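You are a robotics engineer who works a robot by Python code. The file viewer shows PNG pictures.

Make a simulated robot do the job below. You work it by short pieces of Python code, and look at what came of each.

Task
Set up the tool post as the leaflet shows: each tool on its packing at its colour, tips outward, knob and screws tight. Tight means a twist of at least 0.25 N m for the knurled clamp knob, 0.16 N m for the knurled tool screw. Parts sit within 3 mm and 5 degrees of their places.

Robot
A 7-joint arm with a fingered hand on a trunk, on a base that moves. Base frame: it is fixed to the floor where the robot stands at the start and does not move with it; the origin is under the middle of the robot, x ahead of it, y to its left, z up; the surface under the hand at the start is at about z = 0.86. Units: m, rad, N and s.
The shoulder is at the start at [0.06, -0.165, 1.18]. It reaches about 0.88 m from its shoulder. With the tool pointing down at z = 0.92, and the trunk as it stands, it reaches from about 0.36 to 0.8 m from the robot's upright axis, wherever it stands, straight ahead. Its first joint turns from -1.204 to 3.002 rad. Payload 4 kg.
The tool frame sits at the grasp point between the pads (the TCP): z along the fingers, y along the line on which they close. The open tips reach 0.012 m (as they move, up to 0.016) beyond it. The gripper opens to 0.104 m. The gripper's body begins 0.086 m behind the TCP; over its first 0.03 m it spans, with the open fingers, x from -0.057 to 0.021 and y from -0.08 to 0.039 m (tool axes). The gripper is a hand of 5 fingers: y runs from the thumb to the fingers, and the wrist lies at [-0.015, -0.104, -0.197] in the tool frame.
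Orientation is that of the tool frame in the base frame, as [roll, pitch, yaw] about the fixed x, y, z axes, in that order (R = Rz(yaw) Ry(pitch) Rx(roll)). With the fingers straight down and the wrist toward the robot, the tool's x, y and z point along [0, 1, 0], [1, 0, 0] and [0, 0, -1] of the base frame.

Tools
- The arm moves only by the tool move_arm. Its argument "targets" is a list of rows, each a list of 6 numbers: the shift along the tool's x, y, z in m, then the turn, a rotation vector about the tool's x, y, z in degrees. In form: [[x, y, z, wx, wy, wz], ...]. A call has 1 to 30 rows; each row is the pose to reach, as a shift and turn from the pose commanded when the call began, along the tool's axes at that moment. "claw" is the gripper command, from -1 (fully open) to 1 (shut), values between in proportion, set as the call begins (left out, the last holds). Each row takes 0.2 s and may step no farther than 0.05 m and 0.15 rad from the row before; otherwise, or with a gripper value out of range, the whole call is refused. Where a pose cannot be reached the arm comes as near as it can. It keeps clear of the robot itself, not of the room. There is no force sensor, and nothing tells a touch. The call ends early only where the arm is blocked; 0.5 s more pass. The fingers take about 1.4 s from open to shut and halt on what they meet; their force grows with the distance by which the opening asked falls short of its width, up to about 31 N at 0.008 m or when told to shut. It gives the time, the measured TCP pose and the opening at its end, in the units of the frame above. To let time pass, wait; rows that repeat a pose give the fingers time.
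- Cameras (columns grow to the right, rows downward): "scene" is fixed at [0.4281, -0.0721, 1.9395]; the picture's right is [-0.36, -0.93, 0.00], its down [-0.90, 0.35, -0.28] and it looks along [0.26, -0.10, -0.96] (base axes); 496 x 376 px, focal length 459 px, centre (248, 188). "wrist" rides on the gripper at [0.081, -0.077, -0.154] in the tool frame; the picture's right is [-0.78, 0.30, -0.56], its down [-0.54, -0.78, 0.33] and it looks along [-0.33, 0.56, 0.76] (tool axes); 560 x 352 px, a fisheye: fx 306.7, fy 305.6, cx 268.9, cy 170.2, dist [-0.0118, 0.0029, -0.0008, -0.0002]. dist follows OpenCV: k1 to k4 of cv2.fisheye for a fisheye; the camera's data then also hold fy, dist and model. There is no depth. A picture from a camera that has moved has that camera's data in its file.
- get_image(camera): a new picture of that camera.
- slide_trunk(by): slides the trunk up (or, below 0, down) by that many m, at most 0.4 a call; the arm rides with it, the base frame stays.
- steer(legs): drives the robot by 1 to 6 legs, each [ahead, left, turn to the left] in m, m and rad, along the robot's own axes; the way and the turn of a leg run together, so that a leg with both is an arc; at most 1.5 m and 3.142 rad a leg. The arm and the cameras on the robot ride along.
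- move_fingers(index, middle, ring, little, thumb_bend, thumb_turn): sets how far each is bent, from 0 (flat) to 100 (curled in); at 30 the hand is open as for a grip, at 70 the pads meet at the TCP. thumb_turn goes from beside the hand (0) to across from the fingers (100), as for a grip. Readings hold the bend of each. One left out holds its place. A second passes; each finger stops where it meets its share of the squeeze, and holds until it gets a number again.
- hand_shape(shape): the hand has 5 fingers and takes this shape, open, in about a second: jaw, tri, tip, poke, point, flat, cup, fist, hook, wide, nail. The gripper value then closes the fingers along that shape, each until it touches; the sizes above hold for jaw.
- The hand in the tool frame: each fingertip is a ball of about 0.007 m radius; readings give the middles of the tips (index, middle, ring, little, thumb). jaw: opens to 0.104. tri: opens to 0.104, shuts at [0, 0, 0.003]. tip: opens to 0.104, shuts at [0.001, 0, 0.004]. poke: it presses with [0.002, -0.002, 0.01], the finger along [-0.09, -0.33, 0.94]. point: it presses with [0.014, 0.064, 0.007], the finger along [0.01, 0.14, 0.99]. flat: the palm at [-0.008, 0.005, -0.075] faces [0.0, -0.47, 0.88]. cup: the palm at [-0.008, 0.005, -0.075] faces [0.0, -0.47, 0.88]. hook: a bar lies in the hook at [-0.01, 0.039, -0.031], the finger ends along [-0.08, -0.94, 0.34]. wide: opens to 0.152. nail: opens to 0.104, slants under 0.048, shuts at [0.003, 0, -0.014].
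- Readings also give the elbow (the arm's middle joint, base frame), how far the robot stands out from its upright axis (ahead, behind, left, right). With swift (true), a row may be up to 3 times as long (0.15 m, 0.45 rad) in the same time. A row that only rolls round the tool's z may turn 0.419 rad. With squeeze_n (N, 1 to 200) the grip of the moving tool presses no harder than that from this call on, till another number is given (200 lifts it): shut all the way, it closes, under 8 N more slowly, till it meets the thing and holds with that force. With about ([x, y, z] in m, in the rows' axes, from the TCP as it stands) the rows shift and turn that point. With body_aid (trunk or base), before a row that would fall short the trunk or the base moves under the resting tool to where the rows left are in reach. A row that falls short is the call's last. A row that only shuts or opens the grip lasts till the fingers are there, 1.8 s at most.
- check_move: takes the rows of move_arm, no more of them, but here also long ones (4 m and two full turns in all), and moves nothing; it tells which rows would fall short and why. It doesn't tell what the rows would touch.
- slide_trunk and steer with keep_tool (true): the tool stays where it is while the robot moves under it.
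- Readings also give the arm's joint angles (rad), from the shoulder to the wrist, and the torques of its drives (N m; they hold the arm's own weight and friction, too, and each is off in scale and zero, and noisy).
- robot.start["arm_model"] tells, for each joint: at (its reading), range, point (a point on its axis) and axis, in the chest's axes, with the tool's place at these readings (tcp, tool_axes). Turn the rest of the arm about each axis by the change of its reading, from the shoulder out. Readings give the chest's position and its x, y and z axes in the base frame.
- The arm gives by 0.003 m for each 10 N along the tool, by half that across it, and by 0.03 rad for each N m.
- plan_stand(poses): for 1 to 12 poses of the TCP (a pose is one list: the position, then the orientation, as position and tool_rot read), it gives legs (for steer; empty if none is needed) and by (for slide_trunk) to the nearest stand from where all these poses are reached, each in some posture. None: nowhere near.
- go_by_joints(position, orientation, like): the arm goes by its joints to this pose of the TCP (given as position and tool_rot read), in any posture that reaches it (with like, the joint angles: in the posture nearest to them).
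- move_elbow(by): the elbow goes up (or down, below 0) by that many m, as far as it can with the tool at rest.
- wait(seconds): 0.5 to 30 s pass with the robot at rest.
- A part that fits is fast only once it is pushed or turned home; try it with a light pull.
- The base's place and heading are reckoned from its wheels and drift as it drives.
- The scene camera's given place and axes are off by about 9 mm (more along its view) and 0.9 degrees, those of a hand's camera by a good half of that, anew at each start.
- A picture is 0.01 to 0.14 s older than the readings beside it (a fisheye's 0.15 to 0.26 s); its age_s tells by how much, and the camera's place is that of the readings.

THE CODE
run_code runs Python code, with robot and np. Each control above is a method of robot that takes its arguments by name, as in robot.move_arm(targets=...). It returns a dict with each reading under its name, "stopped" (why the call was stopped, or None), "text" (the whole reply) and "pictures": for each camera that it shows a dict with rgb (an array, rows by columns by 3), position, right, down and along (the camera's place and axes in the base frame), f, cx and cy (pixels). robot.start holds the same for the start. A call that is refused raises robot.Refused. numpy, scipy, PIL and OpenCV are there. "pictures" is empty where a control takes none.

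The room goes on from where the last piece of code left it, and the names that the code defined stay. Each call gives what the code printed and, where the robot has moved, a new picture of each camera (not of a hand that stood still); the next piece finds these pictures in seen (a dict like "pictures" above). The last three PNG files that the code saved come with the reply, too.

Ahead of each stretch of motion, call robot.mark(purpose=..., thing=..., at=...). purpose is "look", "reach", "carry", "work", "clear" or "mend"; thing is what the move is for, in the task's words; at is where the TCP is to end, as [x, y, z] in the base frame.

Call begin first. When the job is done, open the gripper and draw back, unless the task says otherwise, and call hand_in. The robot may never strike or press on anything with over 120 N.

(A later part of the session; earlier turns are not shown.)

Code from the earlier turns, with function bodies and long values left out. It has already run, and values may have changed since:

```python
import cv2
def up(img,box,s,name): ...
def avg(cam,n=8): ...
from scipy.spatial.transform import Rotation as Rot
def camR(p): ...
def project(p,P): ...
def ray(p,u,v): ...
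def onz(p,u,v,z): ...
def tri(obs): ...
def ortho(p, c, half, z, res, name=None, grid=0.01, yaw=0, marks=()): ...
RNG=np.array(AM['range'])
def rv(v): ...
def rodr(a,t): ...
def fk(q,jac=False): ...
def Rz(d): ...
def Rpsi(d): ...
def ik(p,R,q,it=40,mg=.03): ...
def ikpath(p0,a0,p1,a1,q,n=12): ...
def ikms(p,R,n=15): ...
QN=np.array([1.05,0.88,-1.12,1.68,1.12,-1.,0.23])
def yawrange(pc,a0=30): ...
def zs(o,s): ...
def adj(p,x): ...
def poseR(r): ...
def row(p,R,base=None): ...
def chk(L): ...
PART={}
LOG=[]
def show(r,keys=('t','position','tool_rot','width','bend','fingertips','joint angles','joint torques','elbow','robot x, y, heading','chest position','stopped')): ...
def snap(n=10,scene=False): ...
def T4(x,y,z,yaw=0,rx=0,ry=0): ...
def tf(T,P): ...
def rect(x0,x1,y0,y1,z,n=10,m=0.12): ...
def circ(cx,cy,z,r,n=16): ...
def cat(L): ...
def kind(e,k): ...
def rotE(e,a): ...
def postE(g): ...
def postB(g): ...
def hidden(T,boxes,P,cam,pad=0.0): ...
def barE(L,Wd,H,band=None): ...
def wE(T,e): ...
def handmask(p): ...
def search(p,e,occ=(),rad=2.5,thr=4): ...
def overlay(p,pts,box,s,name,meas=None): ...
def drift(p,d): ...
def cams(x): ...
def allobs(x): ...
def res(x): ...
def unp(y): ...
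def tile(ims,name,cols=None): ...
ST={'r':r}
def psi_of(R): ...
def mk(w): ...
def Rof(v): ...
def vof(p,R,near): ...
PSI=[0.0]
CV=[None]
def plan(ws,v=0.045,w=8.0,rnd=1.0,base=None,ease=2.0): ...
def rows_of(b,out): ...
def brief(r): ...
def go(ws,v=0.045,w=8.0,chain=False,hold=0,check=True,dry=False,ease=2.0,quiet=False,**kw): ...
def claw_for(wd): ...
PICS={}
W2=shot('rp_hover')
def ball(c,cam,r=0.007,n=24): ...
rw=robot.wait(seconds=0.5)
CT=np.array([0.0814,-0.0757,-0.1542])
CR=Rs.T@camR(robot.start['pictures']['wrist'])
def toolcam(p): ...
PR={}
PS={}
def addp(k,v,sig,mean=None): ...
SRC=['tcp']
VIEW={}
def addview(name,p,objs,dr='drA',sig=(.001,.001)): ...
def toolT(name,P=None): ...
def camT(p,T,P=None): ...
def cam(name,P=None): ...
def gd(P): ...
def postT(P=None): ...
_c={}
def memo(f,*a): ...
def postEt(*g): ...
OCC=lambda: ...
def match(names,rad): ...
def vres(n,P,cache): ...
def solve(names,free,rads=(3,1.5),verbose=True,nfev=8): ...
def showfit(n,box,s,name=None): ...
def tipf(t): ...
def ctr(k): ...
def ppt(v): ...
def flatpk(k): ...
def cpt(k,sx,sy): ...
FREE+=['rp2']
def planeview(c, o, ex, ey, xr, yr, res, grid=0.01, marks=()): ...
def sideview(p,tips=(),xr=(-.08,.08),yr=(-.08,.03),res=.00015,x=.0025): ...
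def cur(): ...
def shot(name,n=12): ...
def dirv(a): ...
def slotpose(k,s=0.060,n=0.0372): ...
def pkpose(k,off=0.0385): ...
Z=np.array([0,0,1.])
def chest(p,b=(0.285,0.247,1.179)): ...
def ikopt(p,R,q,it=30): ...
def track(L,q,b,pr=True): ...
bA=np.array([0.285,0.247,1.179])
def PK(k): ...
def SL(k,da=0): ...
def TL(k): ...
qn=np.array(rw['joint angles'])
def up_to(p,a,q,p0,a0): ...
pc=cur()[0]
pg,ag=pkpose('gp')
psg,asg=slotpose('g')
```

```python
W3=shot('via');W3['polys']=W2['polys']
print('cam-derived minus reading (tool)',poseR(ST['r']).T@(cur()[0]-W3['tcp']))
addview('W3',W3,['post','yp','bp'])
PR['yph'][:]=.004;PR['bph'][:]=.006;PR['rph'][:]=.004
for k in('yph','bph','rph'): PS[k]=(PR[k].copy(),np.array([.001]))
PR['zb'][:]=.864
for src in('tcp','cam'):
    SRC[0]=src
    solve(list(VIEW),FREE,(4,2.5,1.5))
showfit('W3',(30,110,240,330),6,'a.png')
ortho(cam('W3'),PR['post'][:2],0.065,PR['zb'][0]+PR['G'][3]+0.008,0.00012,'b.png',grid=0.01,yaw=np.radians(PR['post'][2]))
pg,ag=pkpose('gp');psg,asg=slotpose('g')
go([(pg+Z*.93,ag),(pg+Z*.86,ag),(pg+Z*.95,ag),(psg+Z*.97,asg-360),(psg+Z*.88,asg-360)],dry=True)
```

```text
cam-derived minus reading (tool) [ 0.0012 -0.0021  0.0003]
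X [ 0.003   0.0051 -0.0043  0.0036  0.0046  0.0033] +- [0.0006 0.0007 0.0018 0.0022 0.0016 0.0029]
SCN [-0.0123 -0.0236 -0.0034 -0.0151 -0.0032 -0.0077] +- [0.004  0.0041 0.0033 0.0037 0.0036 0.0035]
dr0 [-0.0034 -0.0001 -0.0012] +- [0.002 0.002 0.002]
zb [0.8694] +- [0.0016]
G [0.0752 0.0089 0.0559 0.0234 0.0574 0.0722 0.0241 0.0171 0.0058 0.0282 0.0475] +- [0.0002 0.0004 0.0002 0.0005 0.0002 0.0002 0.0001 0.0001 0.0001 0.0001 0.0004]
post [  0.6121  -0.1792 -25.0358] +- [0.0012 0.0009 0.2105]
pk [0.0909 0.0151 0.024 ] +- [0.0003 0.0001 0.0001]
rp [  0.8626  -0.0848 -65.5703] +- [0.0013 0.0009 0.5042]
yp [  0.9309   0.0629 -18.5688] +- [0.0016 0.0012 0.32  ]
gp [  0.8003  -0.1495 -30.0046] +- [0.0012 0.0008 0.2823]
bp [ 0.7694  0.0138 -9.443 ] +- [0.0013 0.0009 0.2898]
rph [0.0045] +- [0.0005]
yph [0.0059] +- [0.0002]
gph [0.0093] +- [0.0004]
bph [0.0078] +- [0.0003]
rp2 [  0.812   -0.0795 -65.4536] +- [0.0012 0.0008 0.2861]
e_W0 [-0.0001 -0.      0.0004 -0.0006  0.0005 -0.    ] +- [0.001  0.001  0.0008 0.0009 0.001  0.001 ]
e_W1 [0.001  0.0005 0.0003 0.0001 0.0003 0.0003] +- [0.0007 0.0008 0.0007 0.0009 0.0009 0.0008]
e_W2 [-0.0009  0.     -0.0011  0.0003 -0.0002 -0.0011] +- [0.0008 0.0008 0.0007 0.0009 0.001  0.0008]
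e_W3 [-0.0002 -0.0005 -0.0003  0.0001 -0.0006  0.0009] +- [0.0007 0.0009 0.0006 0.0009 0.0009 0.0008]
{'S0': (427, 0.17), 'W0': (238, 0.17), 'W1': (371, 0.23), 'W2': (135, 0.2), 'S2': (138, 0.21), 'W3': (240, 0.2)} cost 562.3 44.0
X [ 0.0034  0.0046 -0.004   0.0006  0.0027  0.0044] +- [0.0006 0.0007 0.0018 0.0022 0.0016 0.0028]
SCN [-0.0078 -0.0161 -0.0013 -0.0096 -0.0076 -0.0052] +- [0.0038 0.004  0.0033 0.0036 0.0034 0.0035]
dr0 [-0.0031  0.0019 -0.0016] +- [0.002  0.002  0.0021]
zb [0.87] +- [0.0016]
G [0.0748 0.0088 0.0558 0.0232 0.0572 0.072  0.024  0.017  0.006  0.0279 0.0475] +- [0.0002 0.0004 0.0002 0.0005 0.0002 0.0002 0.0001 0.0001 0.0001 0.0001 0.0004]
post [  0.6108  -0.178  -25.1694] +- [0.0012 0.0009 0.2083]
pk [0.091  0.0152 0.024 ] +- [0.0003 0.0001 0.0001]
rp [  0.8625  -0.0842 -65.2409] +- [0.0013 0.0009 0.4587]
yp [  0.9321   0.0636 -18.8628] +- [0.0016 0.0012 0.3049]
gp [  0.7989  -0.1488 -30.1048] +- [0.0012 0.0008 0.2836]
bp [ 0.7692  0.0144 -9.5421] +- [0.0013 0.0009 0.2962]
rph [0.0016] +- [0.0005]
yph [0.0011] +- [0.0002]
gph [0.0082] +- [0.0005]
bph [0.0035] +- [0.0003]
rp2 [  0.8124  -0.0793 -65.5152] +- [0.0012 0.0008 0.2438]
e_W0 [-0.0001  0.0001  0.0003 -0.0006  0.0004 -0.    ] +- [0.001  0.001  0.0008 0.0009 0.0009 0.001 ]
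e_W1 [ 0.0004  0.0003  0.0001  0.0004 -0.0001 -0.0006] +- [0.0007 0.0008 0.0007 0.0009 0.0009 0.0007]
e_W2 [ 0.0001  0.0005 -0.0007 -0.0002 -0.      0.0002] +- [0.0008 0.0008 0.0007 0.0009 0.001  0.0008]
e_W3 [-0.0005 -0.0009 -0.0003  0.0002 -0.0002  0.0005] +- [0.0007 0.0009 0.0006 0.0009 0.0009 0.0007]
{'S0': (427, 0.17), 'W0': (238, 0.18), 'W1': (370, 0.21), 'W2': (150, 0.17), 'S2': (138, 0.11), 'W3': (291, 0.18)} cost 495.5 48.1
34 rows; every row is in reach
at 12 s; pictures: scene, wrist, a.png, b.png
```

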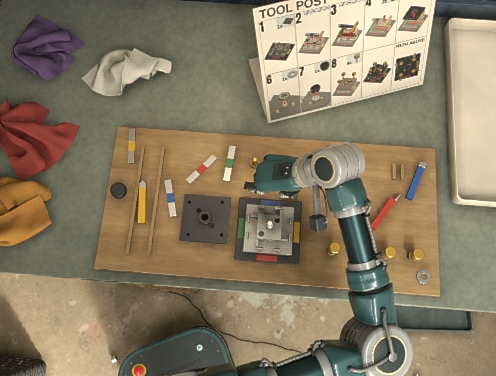

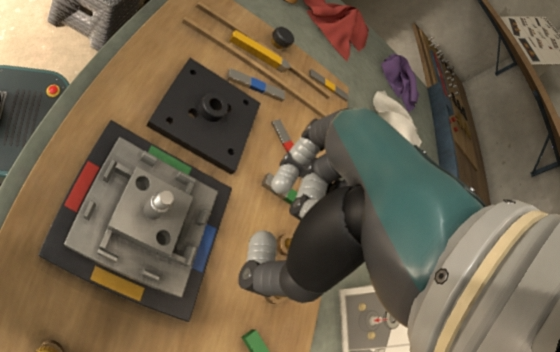

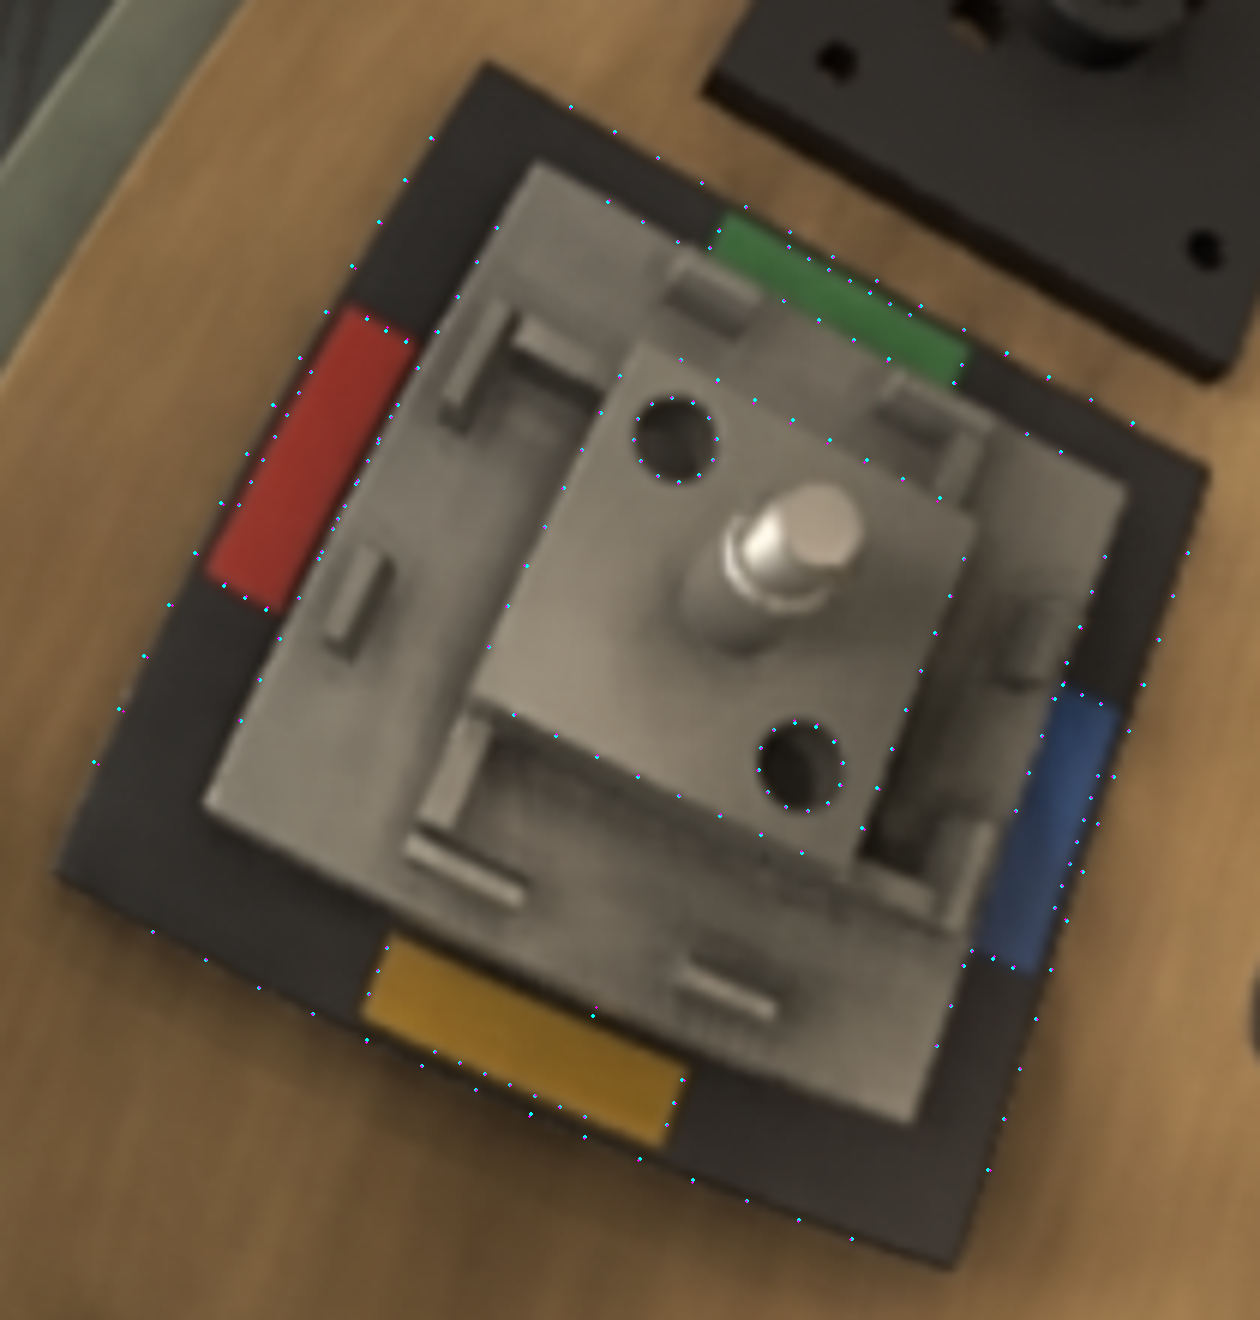

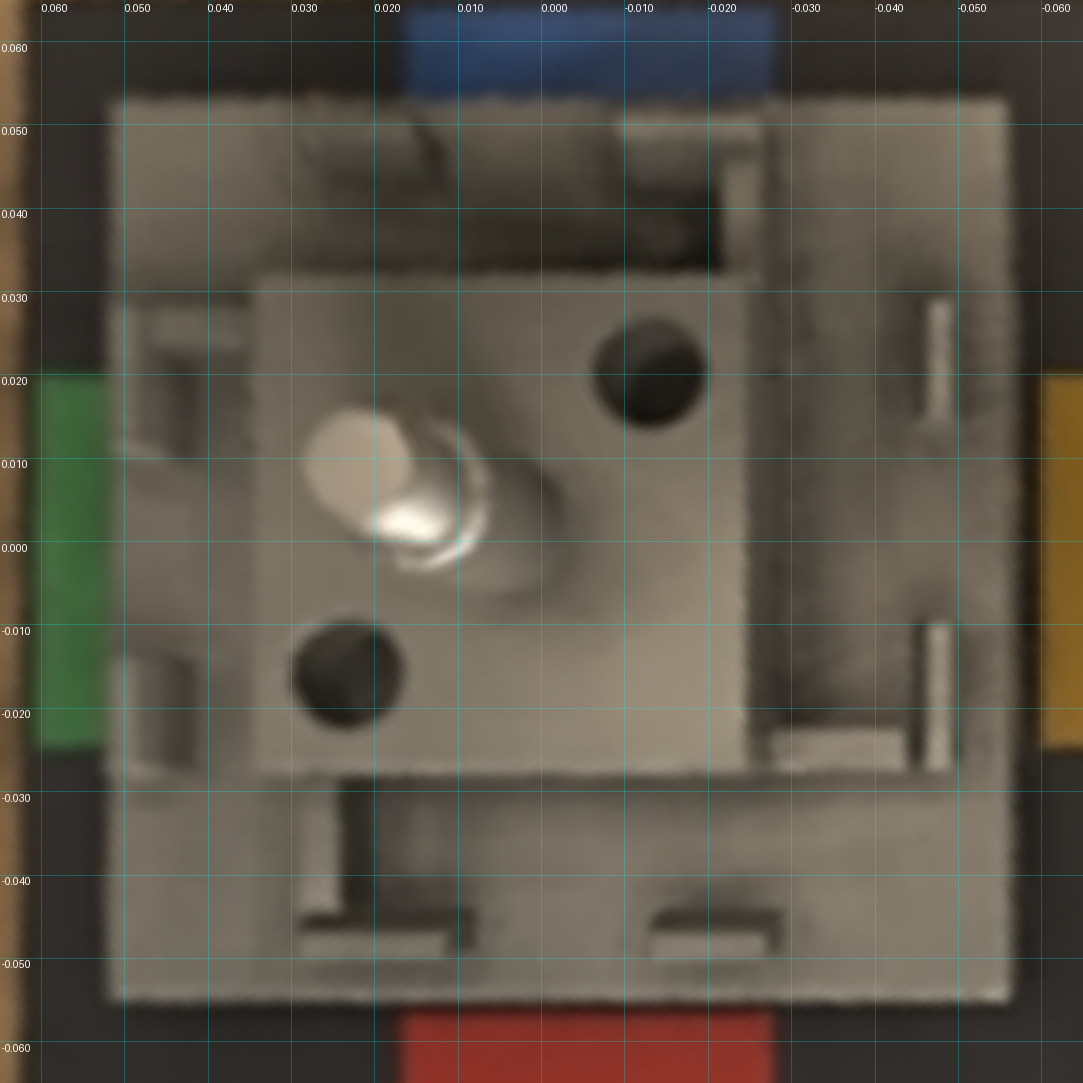

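```python
go([(pg+Z*.935+[-.01,0,0],ag),(pg+Z*.885,ag)],claw=claw_for(0.027))
print(cur()[0],poseR(ST['r']).T@(cur()[0]-np.array(ST['r']['position'])))
W4=shot('gp_hover');W4['polys']=W2['polys']
up(W4['rgb'],(120,120,340,330),6,'a.png')
```

```text
t 15.2 pose [0.8365, -0.17, 0.8836, 60.0572, -0.1485, 0.3438] w 0.0279 stopped None | err mm [ 2.1 -0.6 -1.4] [ 0.16 -0.15  0.34]
   q [0.702, 0.934, -0.305, 1.122, 1.527, -1.538, -1.196] tau [15.98, 7.56, 5.68, 7.33, 0.52, 0.48, -0.09] tips [0.0026, 0.021, -0.0139] [0.0016, -0.0211, -0.015] chest z 1.1813
[ 0.8349 -0.1718  0.8836] [ 0.0005 -0.0024  0.    ]
at 15 s; pictures: scene, wrist, a.png
```

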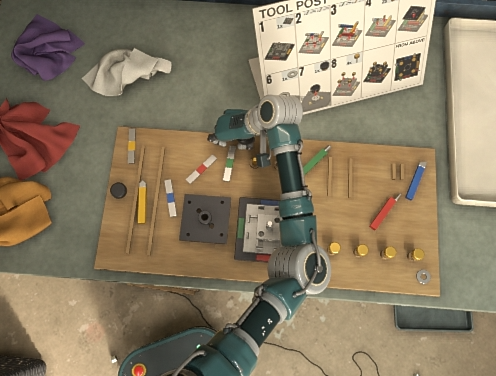

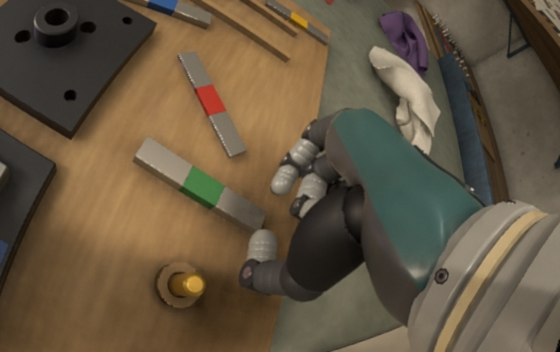

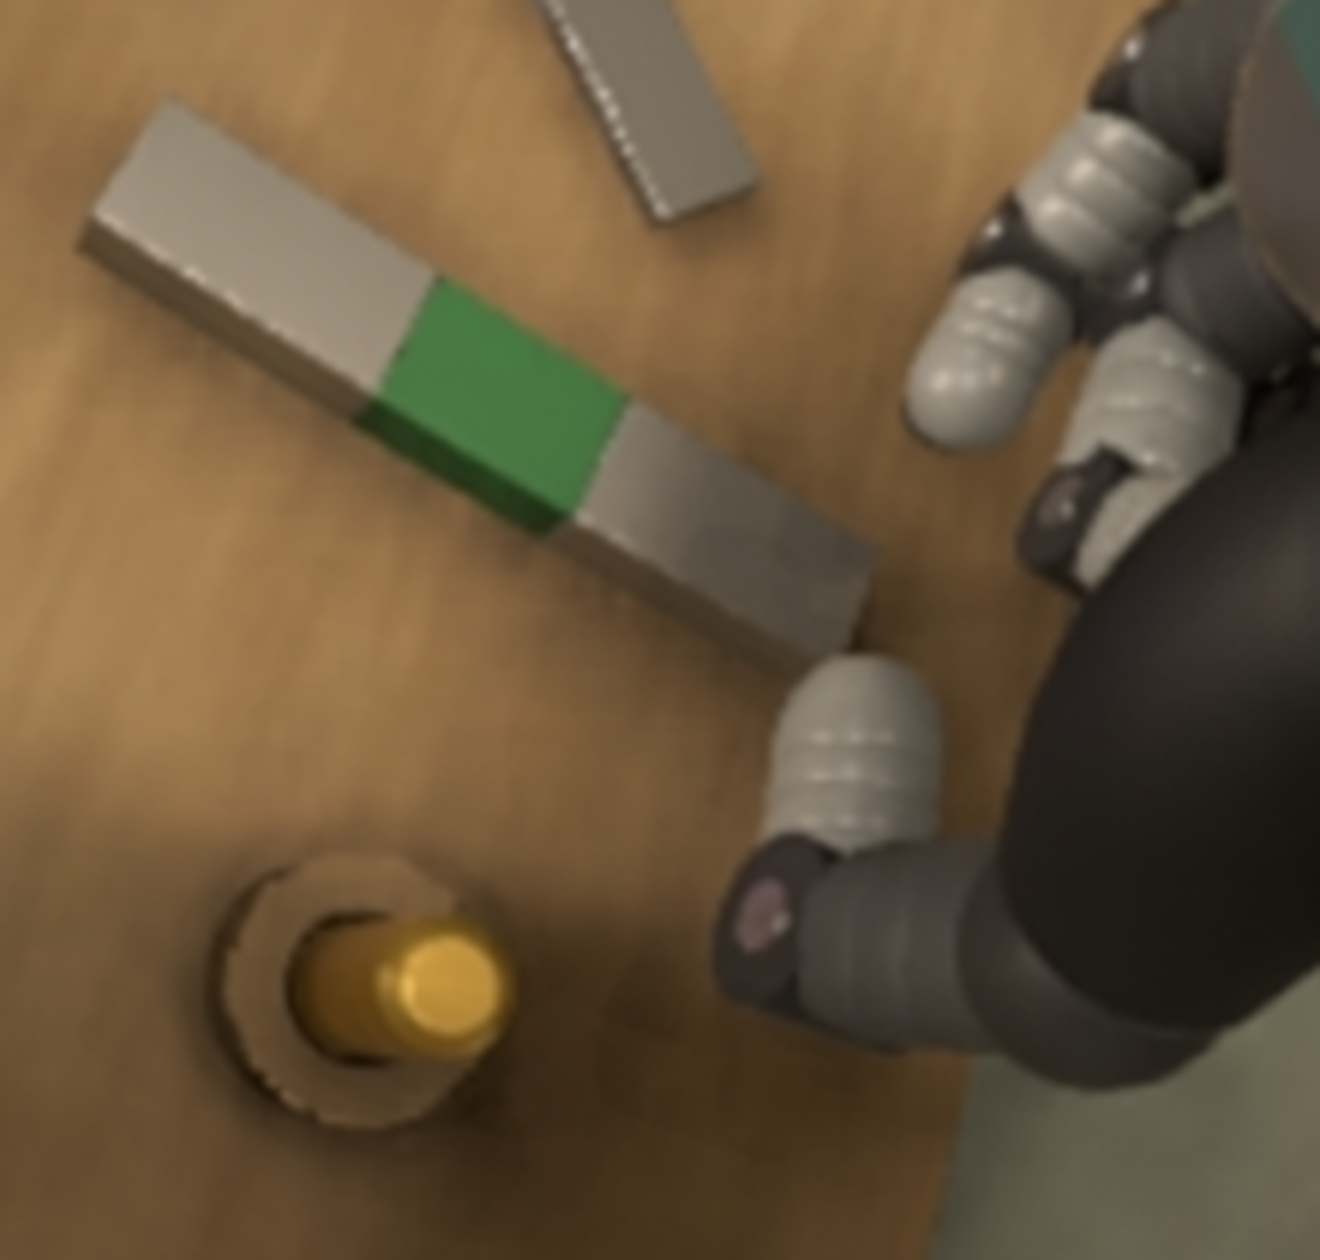

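```python
def barE(L,Wd,H,band=None):
    E=[kind(rect(-L/2,L/2,-Wd/2,Wd/2,H,(14,4,14,4),.1),1),kind(rect(-L/2,L/2,-Wd/2,Wd/2,H,(14,4,14,4),.1),4),kind(rect(-L/2,L/2,-Wd/2,Wd/2,0,(14,4,14,4),.1),5)]
    if band: E.append(kind(rect(-band/2,band/2,-Wd/2,Wd/2,H,(0,5,0,5),.2),0))
    return cat(E)
_c.clear()
_search=search
def search(p,e,occ=(),rad=2.5,thr=4):
    # kinds 4/5: top and foot line of a side that faces the camera; used only where the side shows over 3.5 px
    P,D,N,K=e;K=K.copy();i4=np.where(K==4)[0];i5=np.where(K==5)[0]
    if len(i4):
        a=project(p,P[i4]);b=project(p,P[i5]);t=project(p,P[i4]+D[i4]*1e-4)-a;t/=np.linalg.norm(t,axis=1)[:,None]
        sep=np.abs((b-a)[:,0]*t[:,1]-(b-a)[:,1]*t[:,0]);good=sep>max(3.5,rad*1.3)
        K[i4]=np.where(good|(sep<0.7),2,3);K[i5]=np.where(good,2,3)
    return _search(p,(P,D,N,K),occ,rad,thr)
z4=zs((120,120),6)
addview('W4',W4,['gp','rp2','bp'])
def bpt(k,x,sy,top): return lambda P,n:tf(T4(*P[k][:2],P['zb'][0],P[k][2]),[x*P['pk'][0]/2 if abs(x)==1 else np.sign(x)*P['pk'][2]/2,sy*P['pk'][1]/2,P[k[:2]+'h'][0]*top])
VIEW['W4']['pts']=[(bpt('gp',-1,-1,1),z4(91,212),.4),(bpt('gp',-1,-1,0),z4(75,246),.4),(bpt('gp',-1,1,1),z4(170,96),.4),(bpt('gp',1,1,1),z4(883,549),.4),(bpt('gp',-.5,-1,1),z4(380,398),.4),(bpt('gp',-.5,-1,0),z4(355,422),.4),(bpt('gp',.5,-1,1),z4(573,514),.4),(bpt('gp',.5,-1,0),z4(540,538),.4),
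 (tipf(ST['r']['fingertips'][0]),z4(968,388),.8),(tipf(ST['r']['fingertips'][4]),z4(858,738),2)]
VIEW['W2']['pts']+=[(bpt('yp',-1,-1,1),(110,30.7),.3),(bpt('yp',-1,-1,0),(109.6,34.6),.3),(bpt('bp',1,-1,1),(62.7,139.6),.3),(bpt('bp',1,-1,0),(62.7,144),.3)]
PR['yph'][:]=.004;PR['bph'][:]=.006;PR['rph'][:]=.003;PS['rph']=(np.array([.003]),np.array([.002]))
for src in('tcp','cam'):
    SRC[0]=src
    solve(list(VIEW),FREE,(2.5,1.5,1.2))
showfit('W4',(120,20,340,300),5,'a.png')
def intool(n,P): return tf(np.linalg.inv(toolT(n)),P)
print(intool('W4',np.r_[PR['gp'][:2],PR['zb'][0]]+0.038*dirv(PR['gp'][2])))
```

```text
X [ 0.0028  0.0056 -0.0076  0.0065  0.0047  0.0029] +- [0.0005 0.0006 0.0015 0.002  0.0015 0.0027]
SCN [-0.0102 -0.0063 -0.0043 -0.0001 -0.0063 -0.0086] +- [0.0038 0.004  0.003  0.0036 0.0034 0.0034]
dr0 [-0.0023  0.0006 -0.0043] +- [0.002  0.0019 0.0021]
zb [0.8705] +- [0.0013]
G [0.0752 0.0096 0.056  0.0239 0.0593 0.0723 0.0241 0.017  0.0061 0.0281 0.0478] +- [0.0002 0.0004 0.0002 0.0005 0.0002 0.0002 0.0001 0.0001 0.0001 0.0001 0.0004]
post [  0.611   -0.1773 -24.9955] +- [0.0011 0.0008 0.2   ]
pk [0.0916 0.0158 0.0242] +- [0.0003 0.0001 0.0001]
rp [  0.8628  -0.083  -64.9566] +- [0.0011 0.0007 0.5232]
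yp [  0.931    0.0648 -18.5442] +- [0.0013 0.001  0.2791]
gp [  0.8001  -0.1477 -30.0764] +- [0.001  0.0006 0.2258]
bp [ 0.7683  0.015  -9.2988] +- [0.0011 0.0007 0.27  ]
rph [0.0035] +- [0.0002]
yph [0.0055] +- [0.0002]
gph [0.0092] +- [0.0002]
bph [0.007] +- [0.0002]
rp2 [  0.8123  -0.0783 -65.315 ] +- [0.001  0.0006 0.2349]
e_W0 [-0.0001  0.      0.0002  0.0001  0.0002  0.    ] +- [0.001  0.001  0.0008 0.0009 0.0009 0.001 ]
e_W1 [ 0.0012  0.001  -0.0004 -0.0001  0.0001  0.0002] +- [0.0007 0.0008 0.0006 0.0009 0.0009 0.0007]
e_W2 [ 0.0002  0.0002 -0.0014  0.0002 -0.     -0.0003] +- [0.0006 0.0007 0.0006 0.0009 0.001  0.0008]
e_W3 [-0.0008 -0.0011 -0.0006 -0.0005 -0.0005  0.0003] +- [0.0006 0.0007 0.0005 0.0008 0.0009 0.0008]
e_W4 [-0.0005 -0.0001  0.0015 -0.0001  0.0003 -0.0002] +- [0.0006 0.0007 0.0006 0.001  0.0009 0.0008]
{'S0': (413, 0.12), 'W0': (218, 0.17), 'W1': (312, 0.16), 'W2': (153, 0.14), 'S2': (130, 0.11), 'W3': (272, 0.16), 'W4': (132, 0.15)} cost 333.6 40.7
X [ 0.003   0.0055 -0.0053  0.0055  0.0046  0.0038] +- [0.0004 0.0006 0.0015 0.002  0.0016 0.0027]
SCN [-0.0143 -0.0099 -0.0048 -0.0034 -0.0023 -0.0092] +- [0.0039 0.004  0.0031 0.0036 0.0035 0.0033]
dr0 [-0.0037  0.001  -0.0036] +- [0.002  0.0019 0.0021]
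zb [0.8688] +- [0.0013]
G [0.0754 0.0089 0.0562 0.0234 0.058  0.0724 0.0242 0.0171 0.0061 0.0282 0.0476] +- [0.0002 0.0004 0.0002 0.0005 0.0002 0.0002 0.0001 0.0001 0.0001 0.0001 0.0004]
post [  0.6111  -0.1778 -25.0368] +- [0.0011 0.0008 0.2005]
pk [0.0918 0.0158 0.0241] +- [0.0003 0.0001 0.0001]
rp [  0.8628  -0.0834 -64.9489] +- [0.0011 0.0007 0.5155]
yp [  0.9312   0.0646 -18.7691] +- [0.0013 0.001  0.3839]
gp [  0.8003  -0.1484 -30.1512] +- [0.001  0.0006 0.2292]
bp [ 0.7685  0.0148 -9.2687] +- [0.0011 0.0008 0.3184]
rph [0.0036] +- [0.0003]
yph [0.0044] +- [0.0004]
gph [0.009] +- [0.0002]
bph [0.0066] +- [0.0002]
rp2 [  0.8127  -0.0791 -65.593 ] +- [0.001  0.0007 0.2571]
e_W0 [-0.0001  0.      0.0001 -0.0001  0.0001 -0.    ] +- [0.001  0.001  0.0008 0.0009 0.0009 0.001 ]
e_W1 [ 0.0003  0.0008 -0.0002  0.0004 -0.0004 -0.0005] +- [0.0007 0.0008 0.0006 0.0009 0.0009 0.0008]
e_W2 [ 0.0001 -0.0001 -0.0019 -0.0004  0.      0.0009] +- [0.0007 0.0007 0.0006 0.0009 0.001  0.0008]
e_W3 [-0.0001 -0.0011 -0.0002  0.0001 -0.0001 -0.0002] +- [0.0006 0.0007 0.0005 0.0008 0.0009 0.0008]
e_W4 [-0.0002  0.0004  0.0017 -0.0002  0.0004 -0.0001] +- [0.0006 0.0007 0.0006 0.001  0.001  0.0009]
{'S0': (421, 0.13), 'W0': (218, 0.18), 'W1': (305, 0.17), 'W2': (94, 0.4), 'S2': (138, 0.12), 'W3': (259, 0.2), 'W4': (132, 0.19)} cost 437.4 35.9
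[0.0032 0.0027 0.0165]
at 15 s; pictures: a.png
```

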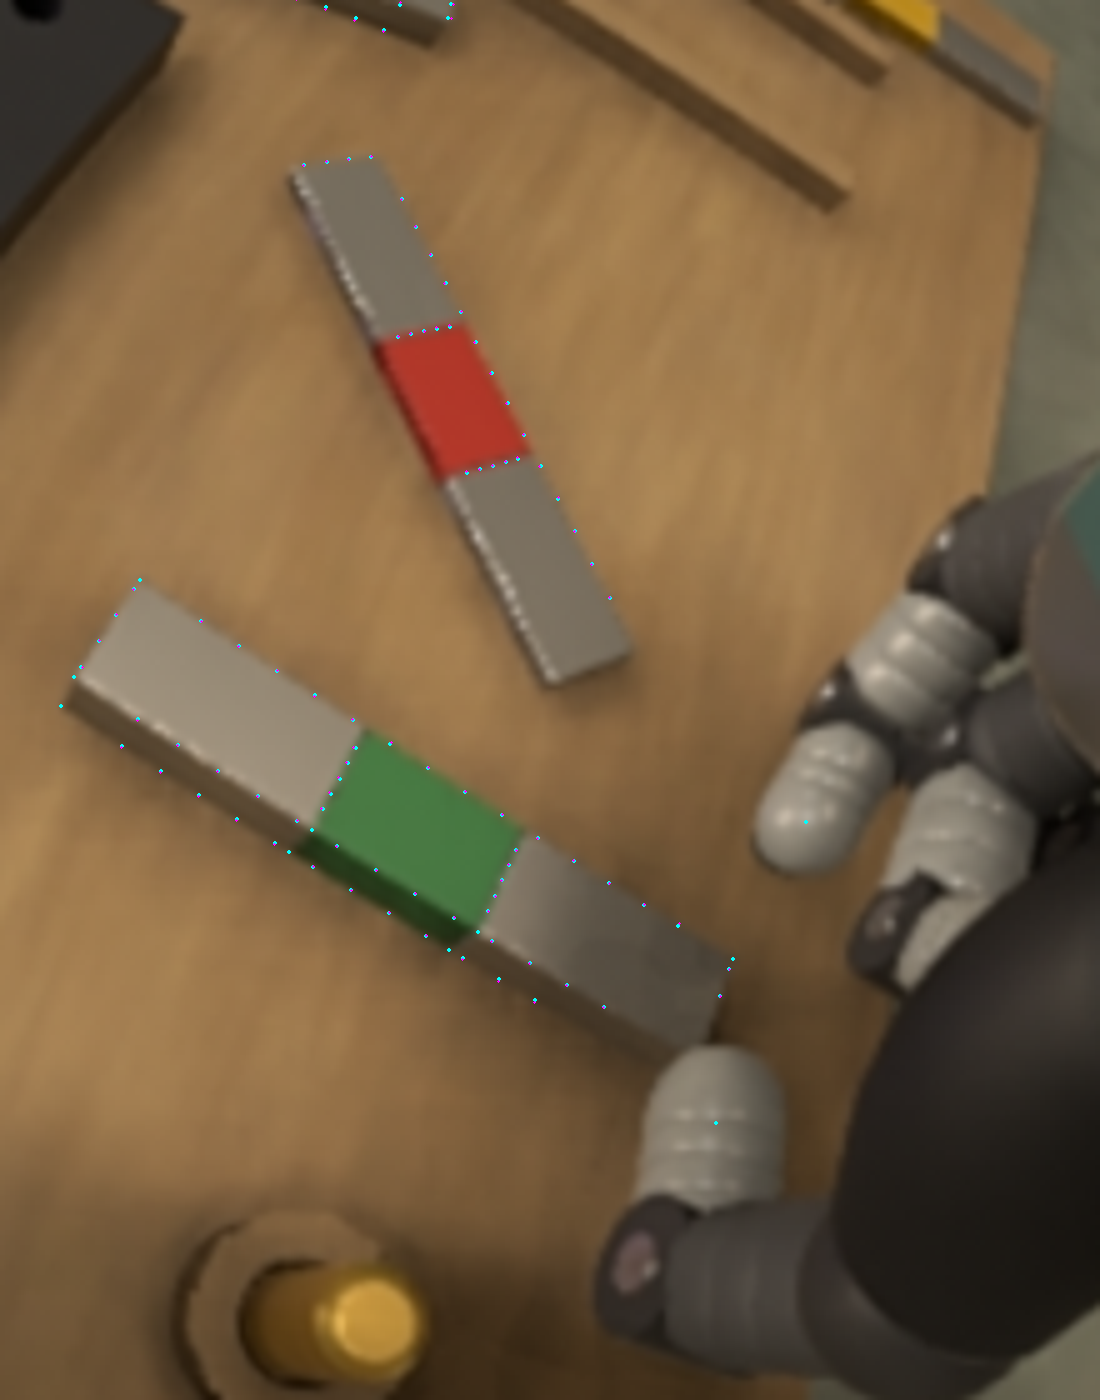

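```python
for n in VIEW:
    if 'e_'+n in PS: PS['e_'+n][1][:]=[.0015]*3+[.002]*3
def addview(name,p,objs,dr=None,sig=(.0015,.002)):
    VIEW[name]=dict(p=p,objs=list(objs),dr=dr or DR[0],M={},pts=[])
    if p.get('model')=='fisheye': addp('e_'+name,[0]*6,[sig[0]]*3+[sig[1]]*3)
DR=['drA']
SRC[0]='tcp'
for k,v in dict(rph=.003,yph=.005,bph=.007,gph=.009).items(): addp(k,v,.0005)
PS['zb']=(np.array([.868]),np.array([.008]))
for V in VIEW.values(): V['M']={}
solve(list(VIEW),FREE,(0,0,2,1.5,1.2))
def anchor(n):
    T=toolT(n);CV[0]=vof(T[:3,3],T[:3,:3],PSI[0]);return CV[0]
print(anchor('W4'),intool('W4',np.r_[PR['gp'][:2],PR['zb'][0]]+0.038*dirv(PR['gp'][2])))
pg,ag=pkpose('gp',0.038);zb=PR['zb'][0]
go([(pg+Z*(zb+.008),ag),(pg+Z*(zb-.003),ag)],v=0.006,chain=True)
```

```text
X [ 0.003   0.0054 -0.0076  0.0058  0.0043  0.0031] +- [0.0005 0.0006 0.0018 0.0024 0.0019 0.0032]
SCN [-0.0103 -0.0057 -0.0031  0.0006 -0.0062 -0.0081] +- [0.004  0.0041 0.0037 0.0036 0.0036 0.0039]
dr0 [-0.0017  0.0008 -0.0044] +- [0.0026 0.0024 0.0028]
zb [0.8711] +- [0.0018]
G [0.0751 0.0096 0.0559 0.024  0.0592 0.0722 0.0241 0.017  0.0061 0.0281 0.0478] +- [0.0003 0.0004 0.0002 0.0005 0.0002 0.0003 0.0001 0.0001 0.0001 0.0001 0.0004]
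post [  0.6112  -0.1773 -25.0361] +- [0.0013 0.001  0.2326]
pk [0.0915 0.0158 0.0241] +- [0.0004 0.0001 0.0001]
rp [  0.8627  -0.0832 -64.9718] +- [0.0015 0.001  0.5378]
yp [  0.9308   0.0643 -18.5708] +- [0.0017 0.0013 0.3069]
gp [  0.8     -0.1478 -30.0856] +- [0.0013 0.0008 0.2576]
bp [ 0.7682  0.0147 -9.3096] +- [0.0014 0.001  0.2961]
rph [0.0034] +- [0.0002]
yph [0.0054] +- [0.0002]
gph [0.0091] +- [0.0002]
bph [0.0071] +- [0.0002]
rp2 [  0.8123  -0.0785 -65.2931] +- [0.0014 0.0009 0.2563]
e_W0 [-0.0001  0.0001  0.0003  0.0002  0.0006  0.0001] +- [0.0015 0.0015 0.0011 0.0016 0.0017 0.0019]
e_W1 [ 0.0015  0.0011 -0.0004 -0.0002 -0.0003  0.0004] +- [0.0009 0.0011 0.0009 0.0015 0.0016 0.0012]
e_W2 [ 0.      0.0001 -0.0012  0.0003  0.0002 -0.0007] +- [0.0009 0.001  0.0008 0.0015 0.0018 0.0012]
e_W3 [-0.0008 -0.001  -0.0005 -0.0012 -0.001   0.0006] +- [0.0009 0.001  0.0007 0.0013 0.0016 0.0012]
e_W4 [-0.0006 -0.0002  0.0017 -0.      0.0008 -0.0005] +- [0.0008 0.0009 0.0009 0.0018 0.0017 0.0014]
{'S0': (413, 0.12), 'W0': (218, 0.18), 'W1': (312, 0.16), 'W2': (166, 0.11), 'S2': (130, 0.1), 'W3': (274, 0.18), 'W4': (132, 0.18)} cost 325.9 18.7
[ 0.8359 -0.1702  0.8853 60.0127 -0.1518  0.4952] [0.0041 0.0013 0.0143]
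t 16.4 pose [0.8349, -0.1665, 0.8655, 59.8855, 0.2631, -0.1146] w 0.0279 stopped None | err mm [-0.2  1.6 -2.6] [-0.03  0.26 -0.11]
   q [0.665, 0.927, -0.304, 1.134, 1.517, -1.501, -1.206] tau [15.74, 7.91, 5.68, 7.38, 0.59, 0.48, -0.13] tips [0.0026, 0.021, -0.0139] [0.0016, -0.0211, -0.015] chest z 1.1813
at 16 s; pictures: scene, wrist
```

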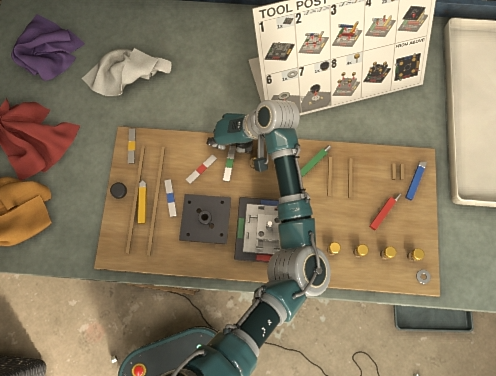

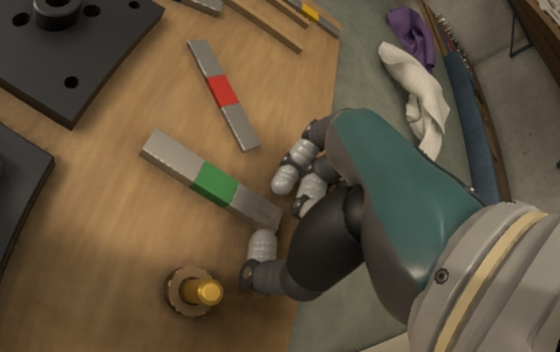

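```python
def nailpolys(p,tips):
    c=camT(p,np.eye(4));i=np.array(tips[0]);t=np.array(tips[4]);out=[]
    for chain in([(i,.0078),(i+[0,.013,-.006],.009),(i+[0,.03,-.024],.011),(np.array([.003,.04,-.06]),.013)],[(t,.009),(t+[0,-.02,-.009],.011),(np.array([.003,-.042,-.05]),.014)]):
        for (a,ra),(b,rb) in zip(chain,chain[1:]):
            out.append(cv2.convexHull(project(c,np.r_[ball(a,c['position'],ra),ball(b,c['position'],rb)]).astype(np.float32))[:,0])
    return out
def look(name,objs,free=(),rads=(4,2,1.2),verbose=1,guess=True,n=12,occ=None):
    p=shot(name,n);p['polys']=nailpolys(p,ST['r']['fingertips']);addview(name,p,objs)
    if occ: VIEW[name]['occ']=occ
    if guess and LAST[0]: PR['e_'+name][:]=PR['e_'+LAST[0]]
    LAST[0]=name
    if objs: solve([name],free,rads,verbose)
    return p
LAST=['W4']
look('W5',['gp','rp2'])
print(anchor('W5'),intool('W5',np.r_[PR['gp'][:2],PR['zb'][0]]+0.038*dirv(PR['gp'][2])))
showfit('W5',(130,110,330,310),6,'a.png')
```

```text
e_W5 [ 0.0005 -0.0003  0.0026 -0.0004  0.0015 -0.0002] +- [0.0001 0.0001 0.0003 0.0017 0.0017 0.0013]
{'W5': (82, 0.15)} cost 10.5 3.7
[ 0.8354 -0.1668  0.8681 59.9704  0.2802 -0.1119] [ 0.0021 -0.0014 -0.003 ]
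at 16 s; pictures: a.png
```

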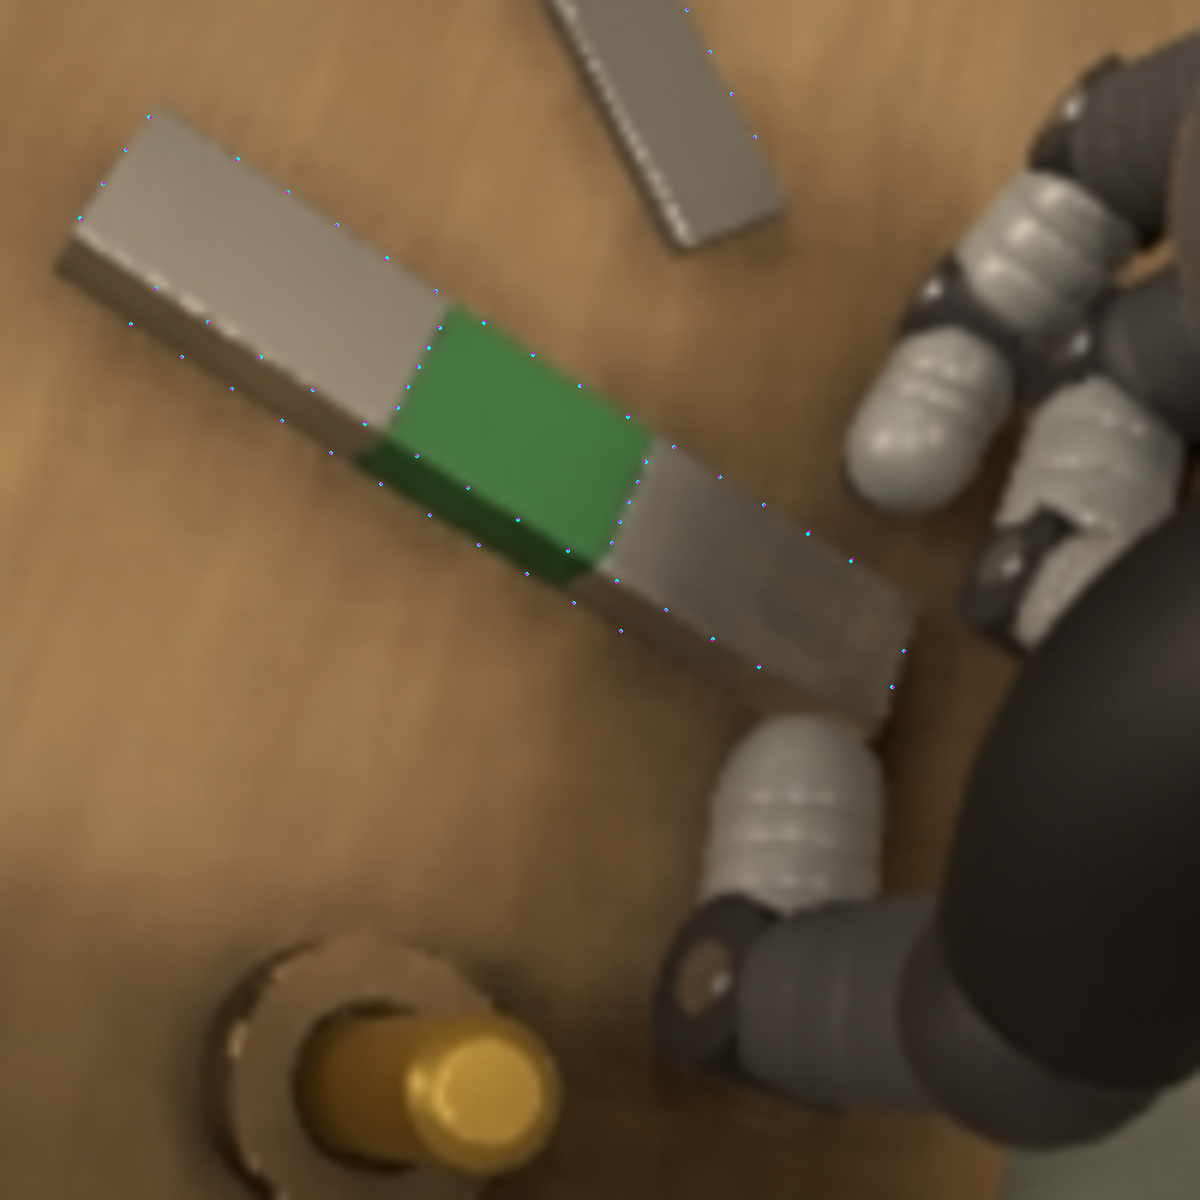

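```python
SIGT=np.array([.35,.25,.2,.17,.06,.06,.03])
def force(r,ref,pt=(0,0,-.007)):
    # force of the room on the tool (base axes), from the change of the drive torques
    q=np.array(r['joint angles']);p_,R_,J,ps=fk(q,True);d=np.array(r['joint torques'])-np.array(ref['joint torques'])
    Jp=J[:3]+np.cross(J[3:].T,R_@np.array(pt)).T
    return -np.linalg.lstsq(Jp.T/SIGT[:,None],d/SIGT,rcond=None)[0]
def here(dx=0,dy=0,dz=0,da=0):
    # shift along the (level) tool x, y and up, from the last commanded pose
    v=CV[0];return (v[:3]+dx*dirv(v[3]+90)+dy*dirv(v[3])+dz*Z,v[3]+da,v[4],v[5])
ref=ST['r']
def rep(r,ref): print('z',r['position'][2],'cmd',CV[0][2].round(4),'F',force(r,ref).round(1),'tips',r['fingertips'][0],r['fingertips'][4],'w',r['width'])
for dy,dz in((-.0008,-.004),(0,-.0015),(0,-.0015),(0,-.0015)):
    r=go([here(0,dy,dz)],v=.004,chain=True,quiet=True,check=False,ease=0);rep(r,ref)
    if force(r,ref)[2]>1.8 or abs(r['fingertips'][0][2]-ref['fingertips'][0][2])>.0004: break
brief(r)
```

```text
z 0.8651 cmd 0.8641 F [2.  0.6 4.6] tips [0.0026, 0.021, -0.0139] [0.0016, -0.0211, -0.015] w 0.0281
t 17.2 pose [0.8343, -0.1663, 0.8651, 60.0002, 0.0913, -0.2292] w 0.0281 stopped None | err mm [-0.7  1.2  1. ] [ 0.03 -0.19 -0.12]
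   q [0.658, 0.927, -0.3, 1.131, 1.518, -1.496, -1.211] tau [13.84, 7.23, 4.34, 5.13, 0.13, -0.12, -0.2] tips [0.0026, 0.021, -0.0139] [0.0016, -0.0211, -0.015] chest z 1.1799
at 17 s; pictures: scene, wrist
```

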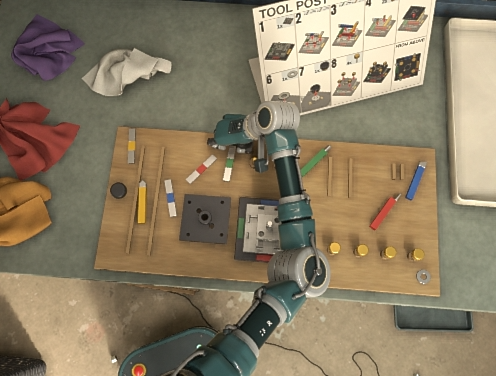

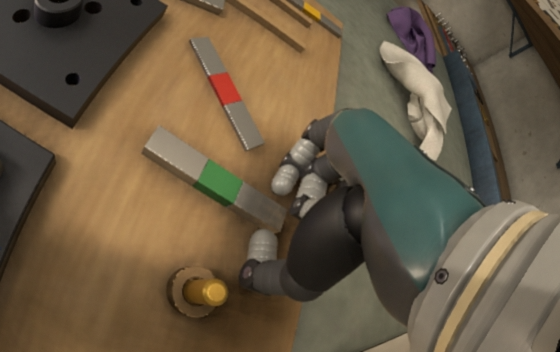

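```python
look('W6',['gp','rp2'])
T=toolT('W6');print(vof(T[:3,3],T[:3,:3],60),intool('W6',np.r_[PR['gp'][:2],PR['zb'][0]]+0.038*dirv(PR['gp'][2])))
for n in('W4','W5','W6'):
    p=VIEW[n]['p'];Rt=camR(p)@CR.T;print(n,'fit',toolT(n)[:3,3],'read',p['tcp'],'camder',p['position']-Rt@CT)
def grip(claw,n=2,**kw):
    r=robot.move_arm(targets=[[0]*6]*n,claw=claw,**kw);ST['r']=r;LOG.append({k:v for k,v in r.items() if k!='pictures'});brief(r);return r
r=grip(1,1,squeeze_n=15);rep(r,ref)
look('W7',['rp2'],verbose=0);up(PICS['W7']['rgb'],(130,110,330,310),6,'a.png')
```

```text
e_W6 [ 0.0005 -0.0002 -0.0005  0.0004  0.0006 -0.0009] +- [0.0001 0.0001 0.0003 0.0016 0.0017 0.0013]
{'W6': (84, 0.12)} cost 12.4 0.6
[ 0.8348 -0.1665  0.8646 59.9236  0.1021 -0.1244] [ 0.0015 -0.0013 -0.0064]
W4 fit [ 0.8359 -0.1702  0.8853] read [ 0.8365 -0.17    0.8836] camder [ 0.8349 -0.1718  0.8836]
W5 fit [ 0.8354 -0.1668  0.8681] read [ 0.8349 -0.1665  0.8655] camder [ 0.8346 -0.1678  0.8669]
W6 fit [ 0.8348 -0.1665  0.8646] read [ 0.8343 -0.1663  0.8651] camder [ 0.8345 -0.1671  0.8641]
t 17.9 pose [0.8342, -0.1662, 0.8652, 60.0002, 0.0913, -0.2292] w 0.0186 stopped None | err mm [-0.8  1.3  1.1] [ 0.03 -0.19 -0.12]
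   q [0.658, 0.925, -0.3, 1.131, 1.52, -1.496, -1.211] tau [13.52, 7.61, 4.26, 5.56, -0.02, 0.01, -0.16] tips [0.0032, 0.0148, -0.0147] [0.0035, -0.0156, -0.0152] chest z 1.1799
z 0.8652 cmd 0.8641 F [1.7 0.9 4.6] tips [0.0032, 0.0148, -0.0147] [0.0035, -0.0156, -0.0152] w 0.0186
at 18 s; pictures: scene, wrist, a.png
```

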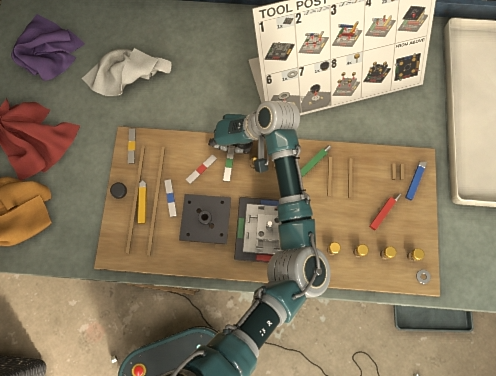

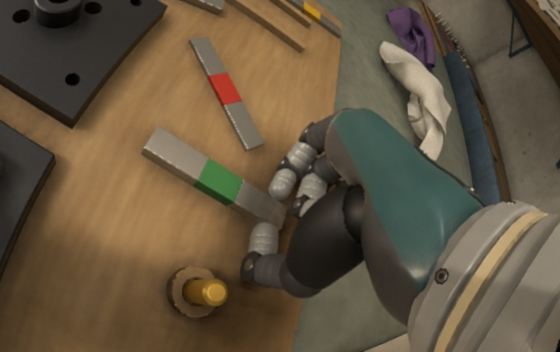

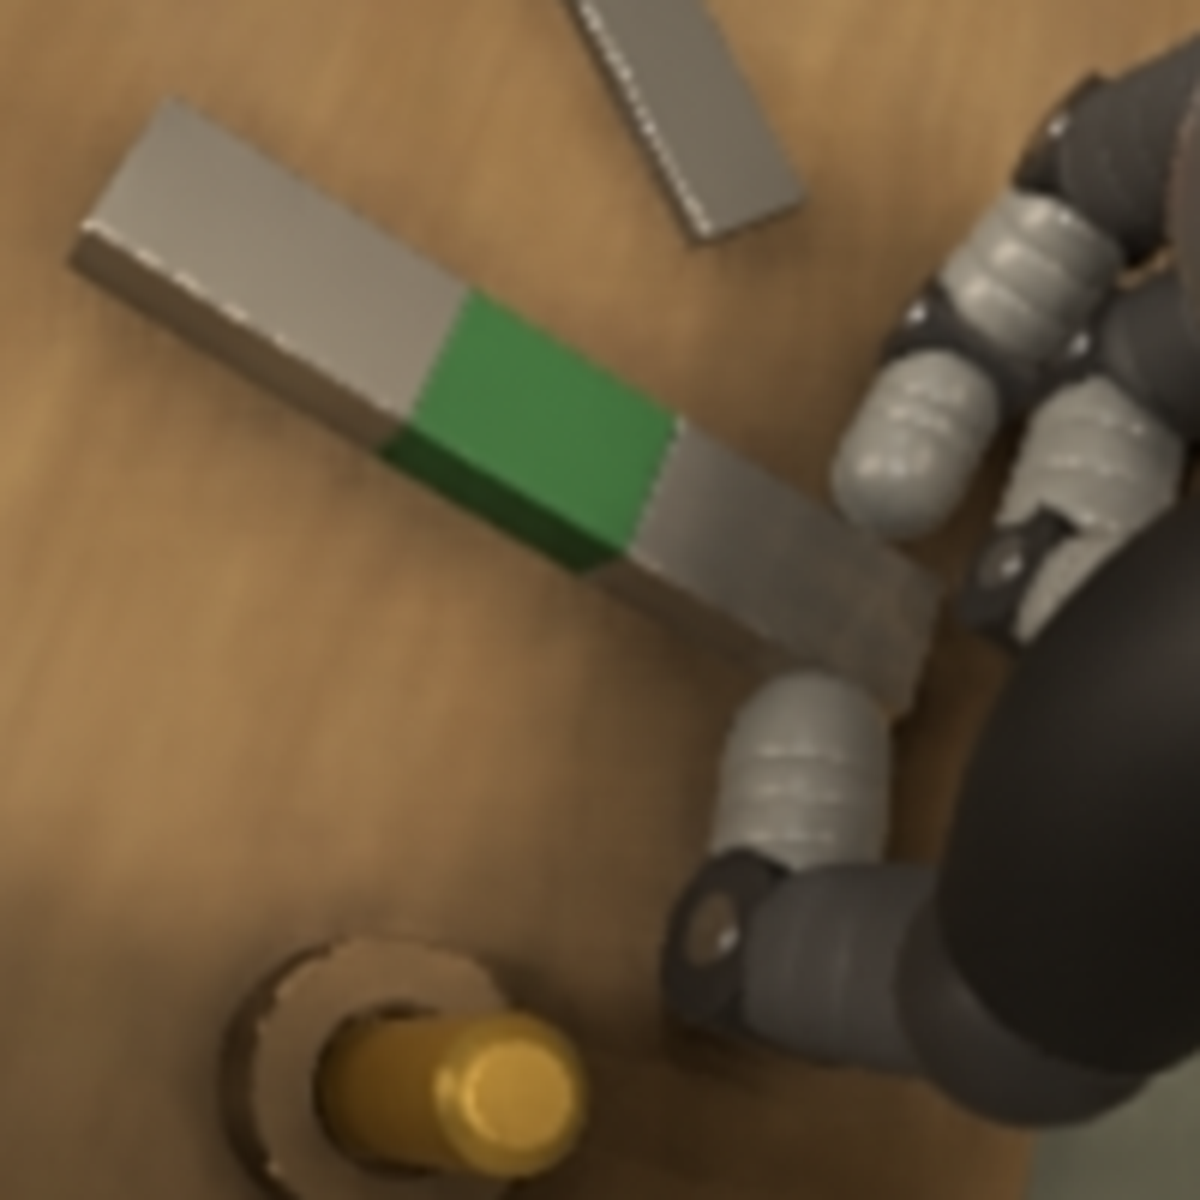

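```python
robot.mark(purpose='carry',thing='green packing',at=[*psg[:2],0.888])
r=go([here(dz=.03)],v=.008,chain=True)
look('W8',['rp2'],verbose=0);up(PICS['W8']['rgb'],(110,110,330,310),6,'a.png')
```

```text
t 19.5 pose [0.8337, -0.1654, 0.8915, 59.9427, 0.3777, -0.1146] w 0.0108 stopped None | err mm [-1.3  2.1 -2.6] [-0.03  0.1  -0.  ]
   q [0.689, 0.946, -0.295, 1.168, 1.524, -1.538, -1.166] tau [16.99, 8.25, 6.06, 7.22, 0.7, 0.4, -0.12] tips [0.0033, 0.0124, -0.014] [0.0032, -0.0142, -0.015] chest z 1.1796
at 20 s; pictures: scene, wrist, a.png
```

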